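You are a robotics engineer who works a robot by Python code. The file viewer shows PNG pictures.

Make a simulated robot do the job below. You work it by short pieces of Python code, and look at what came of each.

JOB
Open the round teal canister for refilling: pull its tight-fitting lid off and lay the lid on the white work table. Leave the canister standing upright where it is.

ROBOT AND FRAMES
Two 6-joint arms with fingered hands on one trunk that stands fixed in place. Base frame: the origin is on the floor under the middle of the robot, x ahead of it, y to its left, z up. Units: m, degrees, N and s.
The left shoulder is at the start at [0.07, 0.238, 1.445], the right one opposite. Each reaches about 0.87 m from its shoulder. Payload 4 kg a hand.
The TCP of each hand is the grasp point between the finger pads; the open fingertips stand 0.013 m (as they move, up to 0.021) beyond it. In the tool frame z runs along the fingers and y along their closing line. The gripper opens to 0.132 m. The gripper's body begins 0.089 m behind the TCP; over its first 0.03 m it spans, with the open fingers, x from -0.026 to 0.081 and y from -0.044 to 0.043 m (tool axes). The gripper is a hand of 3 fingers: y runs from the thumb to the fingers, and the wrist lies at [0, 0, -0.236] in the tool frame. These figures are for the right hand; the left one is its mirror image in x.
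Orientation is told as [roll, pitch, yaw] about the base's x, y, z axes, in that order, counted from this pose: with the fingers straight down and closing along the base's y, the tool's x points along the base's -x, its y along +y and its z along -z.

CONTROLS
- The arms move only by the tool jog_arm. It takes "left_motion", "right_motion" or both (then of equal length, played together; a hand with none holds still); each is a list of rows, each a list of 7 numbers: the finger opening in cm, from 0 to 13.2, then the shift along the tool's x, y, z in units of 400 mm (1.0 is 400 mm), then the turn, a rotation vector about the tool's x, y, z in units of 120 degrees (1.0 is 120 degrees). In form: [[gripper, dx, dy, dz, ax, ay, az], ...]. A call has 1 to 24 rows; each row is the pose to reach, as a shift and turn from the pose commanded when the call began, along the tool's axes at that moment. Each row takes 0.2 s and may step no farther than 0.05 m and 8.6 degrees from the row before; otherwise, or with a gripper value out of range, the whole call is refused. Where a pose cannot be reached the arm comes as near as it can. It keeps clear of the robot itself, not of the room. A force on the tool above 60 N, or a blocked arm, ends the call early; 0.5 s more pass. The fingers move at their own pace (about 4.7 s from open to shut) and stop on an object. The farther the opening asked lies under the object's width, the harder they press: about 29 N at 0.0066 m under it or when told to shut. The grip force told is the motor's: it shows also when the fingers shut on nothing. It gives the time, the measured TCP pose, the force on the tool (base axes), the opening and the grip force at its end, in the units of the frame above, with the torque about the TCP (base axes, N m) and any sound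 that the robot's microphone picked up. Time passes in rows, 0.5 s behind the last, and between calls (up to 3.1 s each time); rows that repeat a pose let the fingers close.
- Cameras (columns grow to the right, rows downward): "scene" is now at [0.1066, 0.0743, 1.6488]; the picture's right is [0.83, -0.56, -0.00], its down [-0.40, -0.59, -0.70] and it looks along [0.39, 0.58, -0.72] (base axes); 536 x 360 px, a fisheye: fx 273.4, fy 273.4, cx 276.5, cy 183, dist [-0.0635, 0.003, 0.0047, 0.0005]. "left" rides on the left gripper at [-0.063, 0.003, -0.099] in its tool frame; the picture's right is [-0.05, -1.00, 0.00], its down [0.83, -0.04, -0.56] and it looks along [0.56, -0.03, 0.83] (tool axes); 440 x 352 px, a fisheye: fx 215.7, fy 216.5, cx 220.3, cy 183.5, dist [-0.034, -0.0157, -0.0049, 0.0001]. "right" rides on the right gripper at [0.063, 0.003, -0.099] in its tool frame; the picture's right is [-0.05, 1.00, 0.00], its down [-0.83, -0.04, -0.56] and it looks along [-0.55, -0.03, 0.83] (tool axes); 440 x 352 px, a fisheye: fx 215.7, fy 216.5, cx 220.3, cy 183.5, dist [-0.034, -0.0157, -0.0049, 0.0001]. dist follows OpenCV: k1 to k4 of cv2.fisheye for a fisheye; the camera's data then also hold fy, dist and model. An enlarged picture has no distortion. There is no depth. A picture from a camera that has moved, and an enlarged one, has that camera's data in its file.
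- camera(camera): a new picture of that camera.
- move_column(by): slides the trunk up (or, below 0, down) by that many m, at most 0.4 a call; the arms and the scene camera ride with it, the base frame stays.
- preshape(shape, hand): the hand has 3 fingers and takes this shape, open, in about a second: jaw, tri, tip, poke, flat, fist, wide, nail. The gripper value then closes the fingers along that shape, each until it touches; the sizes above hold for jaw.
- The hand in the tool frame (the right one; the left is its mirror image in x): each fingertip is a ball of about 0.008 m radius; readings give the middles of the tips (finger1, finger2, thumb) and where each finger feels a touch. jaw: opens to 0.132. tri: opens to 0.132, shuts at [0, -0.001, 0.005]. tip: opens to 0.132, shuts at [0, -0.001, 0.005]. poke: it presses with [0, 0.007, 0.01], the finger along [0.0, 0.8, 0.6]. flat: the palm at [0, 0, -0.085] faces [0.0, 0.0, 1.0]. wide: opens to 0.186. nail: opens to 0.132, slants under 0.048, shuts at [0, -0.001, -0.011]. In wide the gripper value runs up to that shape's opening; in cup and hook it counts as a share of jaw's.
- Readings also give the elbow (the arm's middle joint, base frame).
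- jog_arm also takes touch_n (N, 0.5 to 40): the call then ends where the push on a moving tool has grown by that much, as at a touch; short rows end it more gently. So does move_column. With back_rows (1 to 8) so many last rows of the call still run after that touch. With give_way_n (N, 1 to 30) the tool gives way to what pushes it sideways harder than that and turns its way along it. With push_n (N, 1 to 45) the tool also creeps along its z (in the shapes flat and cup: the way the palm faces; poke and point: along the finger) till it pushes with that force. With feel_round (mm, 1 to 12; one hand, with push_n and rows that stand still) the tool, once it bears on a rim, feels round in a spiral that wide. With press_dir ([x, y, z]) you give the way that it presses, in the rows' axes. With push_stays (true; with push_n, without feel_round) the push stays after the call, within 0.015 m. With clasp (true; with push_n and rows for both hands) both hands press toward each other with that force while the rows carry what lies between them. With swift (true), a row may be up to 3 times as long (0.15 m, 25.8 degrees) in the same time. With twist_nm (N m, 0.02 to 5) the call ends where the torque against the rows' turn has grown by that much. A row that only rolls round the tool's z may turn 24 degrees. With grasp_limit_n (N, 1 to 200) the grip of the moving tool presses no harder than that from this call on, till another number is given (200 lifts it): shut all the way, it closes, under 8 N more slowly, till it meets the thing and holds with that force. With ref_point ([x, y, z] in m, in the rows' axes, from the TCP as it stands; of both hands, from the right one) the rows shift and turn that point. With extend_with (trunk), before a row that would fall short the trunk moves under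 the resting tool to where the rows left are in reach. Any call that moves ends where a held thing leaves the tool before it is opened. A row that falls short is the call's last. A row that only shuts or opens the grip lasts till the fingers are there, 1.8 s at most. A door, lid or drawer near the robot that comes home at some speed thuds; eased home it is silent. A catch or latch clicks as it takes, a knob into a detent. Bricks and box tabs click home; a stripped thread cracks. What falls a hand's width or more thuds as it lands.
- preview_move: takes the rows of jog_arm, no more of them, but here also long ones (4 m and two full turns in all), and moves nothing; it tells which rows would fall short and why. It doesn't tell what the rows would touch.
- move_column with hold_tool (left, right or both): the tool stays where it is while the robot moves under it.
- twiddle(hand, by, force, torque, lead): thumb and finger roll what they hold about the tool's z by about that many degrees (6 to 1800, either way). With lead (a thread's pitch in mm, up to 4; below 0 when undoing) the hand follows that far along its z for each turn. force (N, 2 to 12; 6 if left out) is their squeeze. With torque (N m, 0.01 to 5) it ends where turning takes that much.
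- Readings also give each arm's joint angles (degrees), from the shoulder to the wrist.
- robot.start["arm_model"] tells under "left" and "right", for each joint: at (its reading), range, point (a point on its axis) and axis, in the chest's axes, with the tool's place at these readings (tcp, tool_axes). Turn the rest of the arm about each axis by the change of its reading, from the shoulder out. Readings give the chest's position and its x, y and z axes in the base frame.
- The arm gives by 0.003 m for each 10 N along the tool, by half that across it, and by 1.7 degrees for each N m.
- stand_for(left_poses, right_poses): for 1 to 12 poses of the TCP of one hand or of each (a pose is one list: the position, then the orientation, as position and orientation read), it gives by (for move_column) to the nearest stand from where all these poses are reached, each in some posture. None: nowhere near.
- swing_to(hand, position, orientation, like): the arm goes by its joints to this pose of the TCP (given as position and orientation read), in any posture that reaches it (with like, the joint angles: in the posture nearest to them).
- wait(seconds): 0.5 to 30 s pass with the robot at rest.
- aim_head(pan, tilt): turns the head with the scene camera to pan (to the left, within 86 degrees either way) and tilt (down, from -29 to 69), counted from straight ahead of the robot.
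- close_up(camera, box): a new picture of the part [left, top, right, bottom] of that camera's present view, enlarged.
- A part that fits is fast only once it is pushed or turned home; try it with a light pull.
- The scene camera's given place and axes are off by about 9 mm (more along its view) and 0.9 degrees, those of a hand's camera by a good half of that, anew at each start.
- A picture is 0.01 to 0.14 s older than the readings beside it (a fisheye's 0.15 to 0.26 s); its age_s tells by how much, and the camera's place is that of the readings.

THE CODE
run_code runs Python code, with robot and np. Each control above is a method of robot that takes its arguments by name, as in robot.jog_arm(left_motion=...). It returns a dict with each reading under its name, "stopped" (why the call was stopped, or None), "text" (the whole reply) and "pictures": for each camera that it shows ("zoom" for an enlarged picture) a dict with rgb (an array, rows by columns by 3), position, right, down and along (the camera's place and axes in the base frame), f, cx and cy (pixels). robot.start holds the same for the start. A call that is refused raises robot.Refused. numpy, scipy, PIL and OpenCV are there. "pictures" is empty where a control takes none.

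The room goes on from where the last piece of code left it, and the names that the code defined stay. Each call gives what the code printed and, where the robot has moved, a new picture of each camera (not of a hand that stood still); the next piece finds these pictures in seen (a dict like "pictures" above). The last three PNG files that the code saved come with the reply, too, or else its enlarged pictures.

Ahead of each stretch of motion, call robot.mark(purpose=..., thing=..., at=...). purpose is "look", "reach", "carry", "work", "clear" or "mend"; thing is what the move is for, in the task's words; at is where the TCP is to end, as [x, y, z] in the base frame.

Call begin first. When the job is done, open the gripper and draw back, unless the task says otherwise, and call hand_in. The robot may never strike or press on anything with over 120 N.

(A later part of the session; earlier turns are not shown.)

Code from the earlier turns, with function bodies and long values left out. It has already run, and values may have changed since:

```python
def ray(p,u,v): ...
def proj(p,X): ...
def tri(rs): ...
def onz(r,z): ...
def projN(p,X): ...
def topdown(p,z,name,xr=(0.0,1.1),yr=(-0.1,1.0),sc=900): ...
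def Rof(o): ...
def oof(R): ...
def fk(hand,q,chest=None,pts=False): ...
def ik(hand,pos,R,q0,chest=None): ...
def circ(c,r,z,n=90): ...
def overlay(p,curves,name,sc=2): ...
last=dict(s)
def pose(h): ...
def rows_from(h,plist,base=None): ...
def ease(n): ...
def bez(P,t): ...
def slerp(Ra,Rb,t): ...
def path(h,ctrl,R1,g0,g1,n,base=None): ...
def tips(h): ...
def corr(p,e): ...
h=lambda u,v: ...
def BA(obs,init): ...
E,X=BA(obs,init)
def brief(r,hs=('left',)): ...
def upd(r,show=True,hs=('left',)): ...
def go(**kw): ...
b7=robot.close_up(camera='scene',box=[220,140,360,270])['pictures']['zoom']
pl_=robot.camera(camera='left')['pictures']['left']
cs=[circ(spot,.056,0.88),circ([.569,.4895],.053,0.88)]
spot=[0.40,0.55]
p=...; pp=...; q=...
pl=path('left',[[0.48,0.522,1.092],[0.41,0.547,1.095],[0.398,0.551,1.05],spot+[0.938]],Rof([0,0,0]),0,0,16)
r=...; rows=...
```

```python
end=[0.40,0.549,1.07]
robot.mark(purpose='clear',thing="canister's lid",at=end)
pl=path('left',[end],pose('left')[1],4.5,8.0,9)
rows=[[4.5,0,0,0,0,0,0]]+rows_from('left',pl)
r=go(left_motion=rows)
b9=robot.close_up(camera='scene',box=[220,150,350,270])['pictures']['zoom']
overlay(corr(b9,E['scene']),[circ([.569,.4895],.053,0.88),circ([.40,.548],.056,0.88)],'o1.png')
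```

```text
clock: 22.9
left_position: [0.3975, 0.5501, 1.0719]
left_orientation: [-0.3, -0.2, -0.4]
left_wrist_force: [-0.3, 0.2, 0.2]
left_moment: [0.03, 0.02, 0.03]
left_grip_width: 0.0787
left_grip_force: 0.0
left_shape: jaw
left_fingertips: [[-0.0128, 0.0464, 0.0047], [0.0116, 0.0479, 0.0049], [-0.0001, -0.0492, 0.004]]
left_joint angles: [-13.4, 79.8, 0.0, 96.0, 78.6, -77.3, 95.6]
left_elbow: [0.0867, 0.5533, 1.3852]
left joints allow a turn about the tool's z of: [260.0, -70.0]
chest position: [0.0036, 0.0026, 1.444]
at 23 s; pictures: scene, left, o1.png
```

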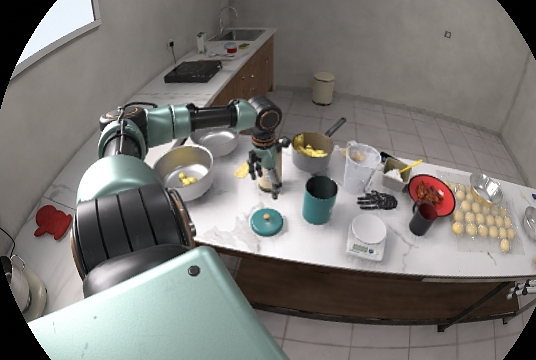

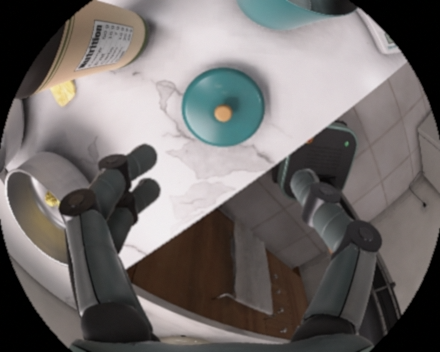

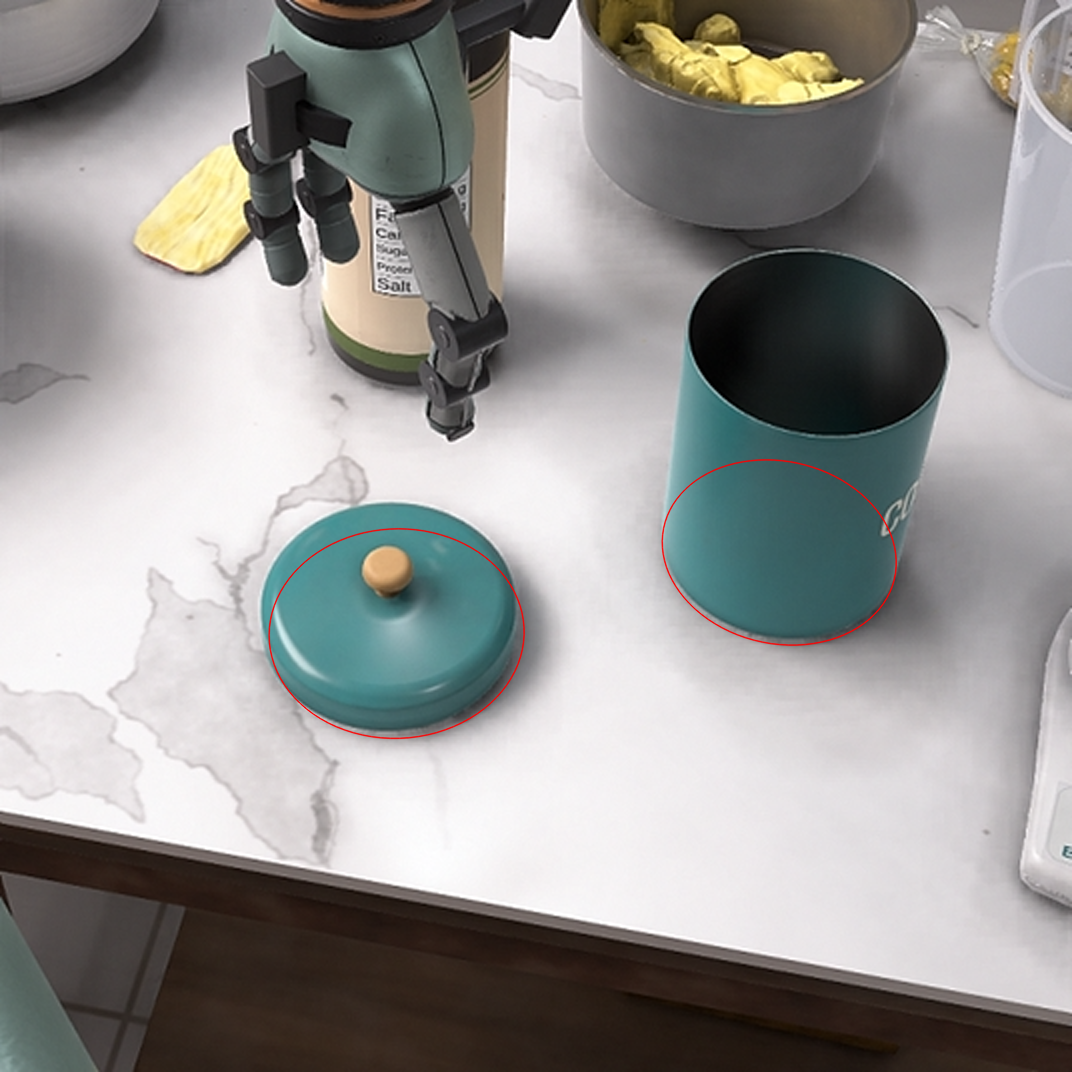

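Request:
hand_in()

```text
Handed in.
```

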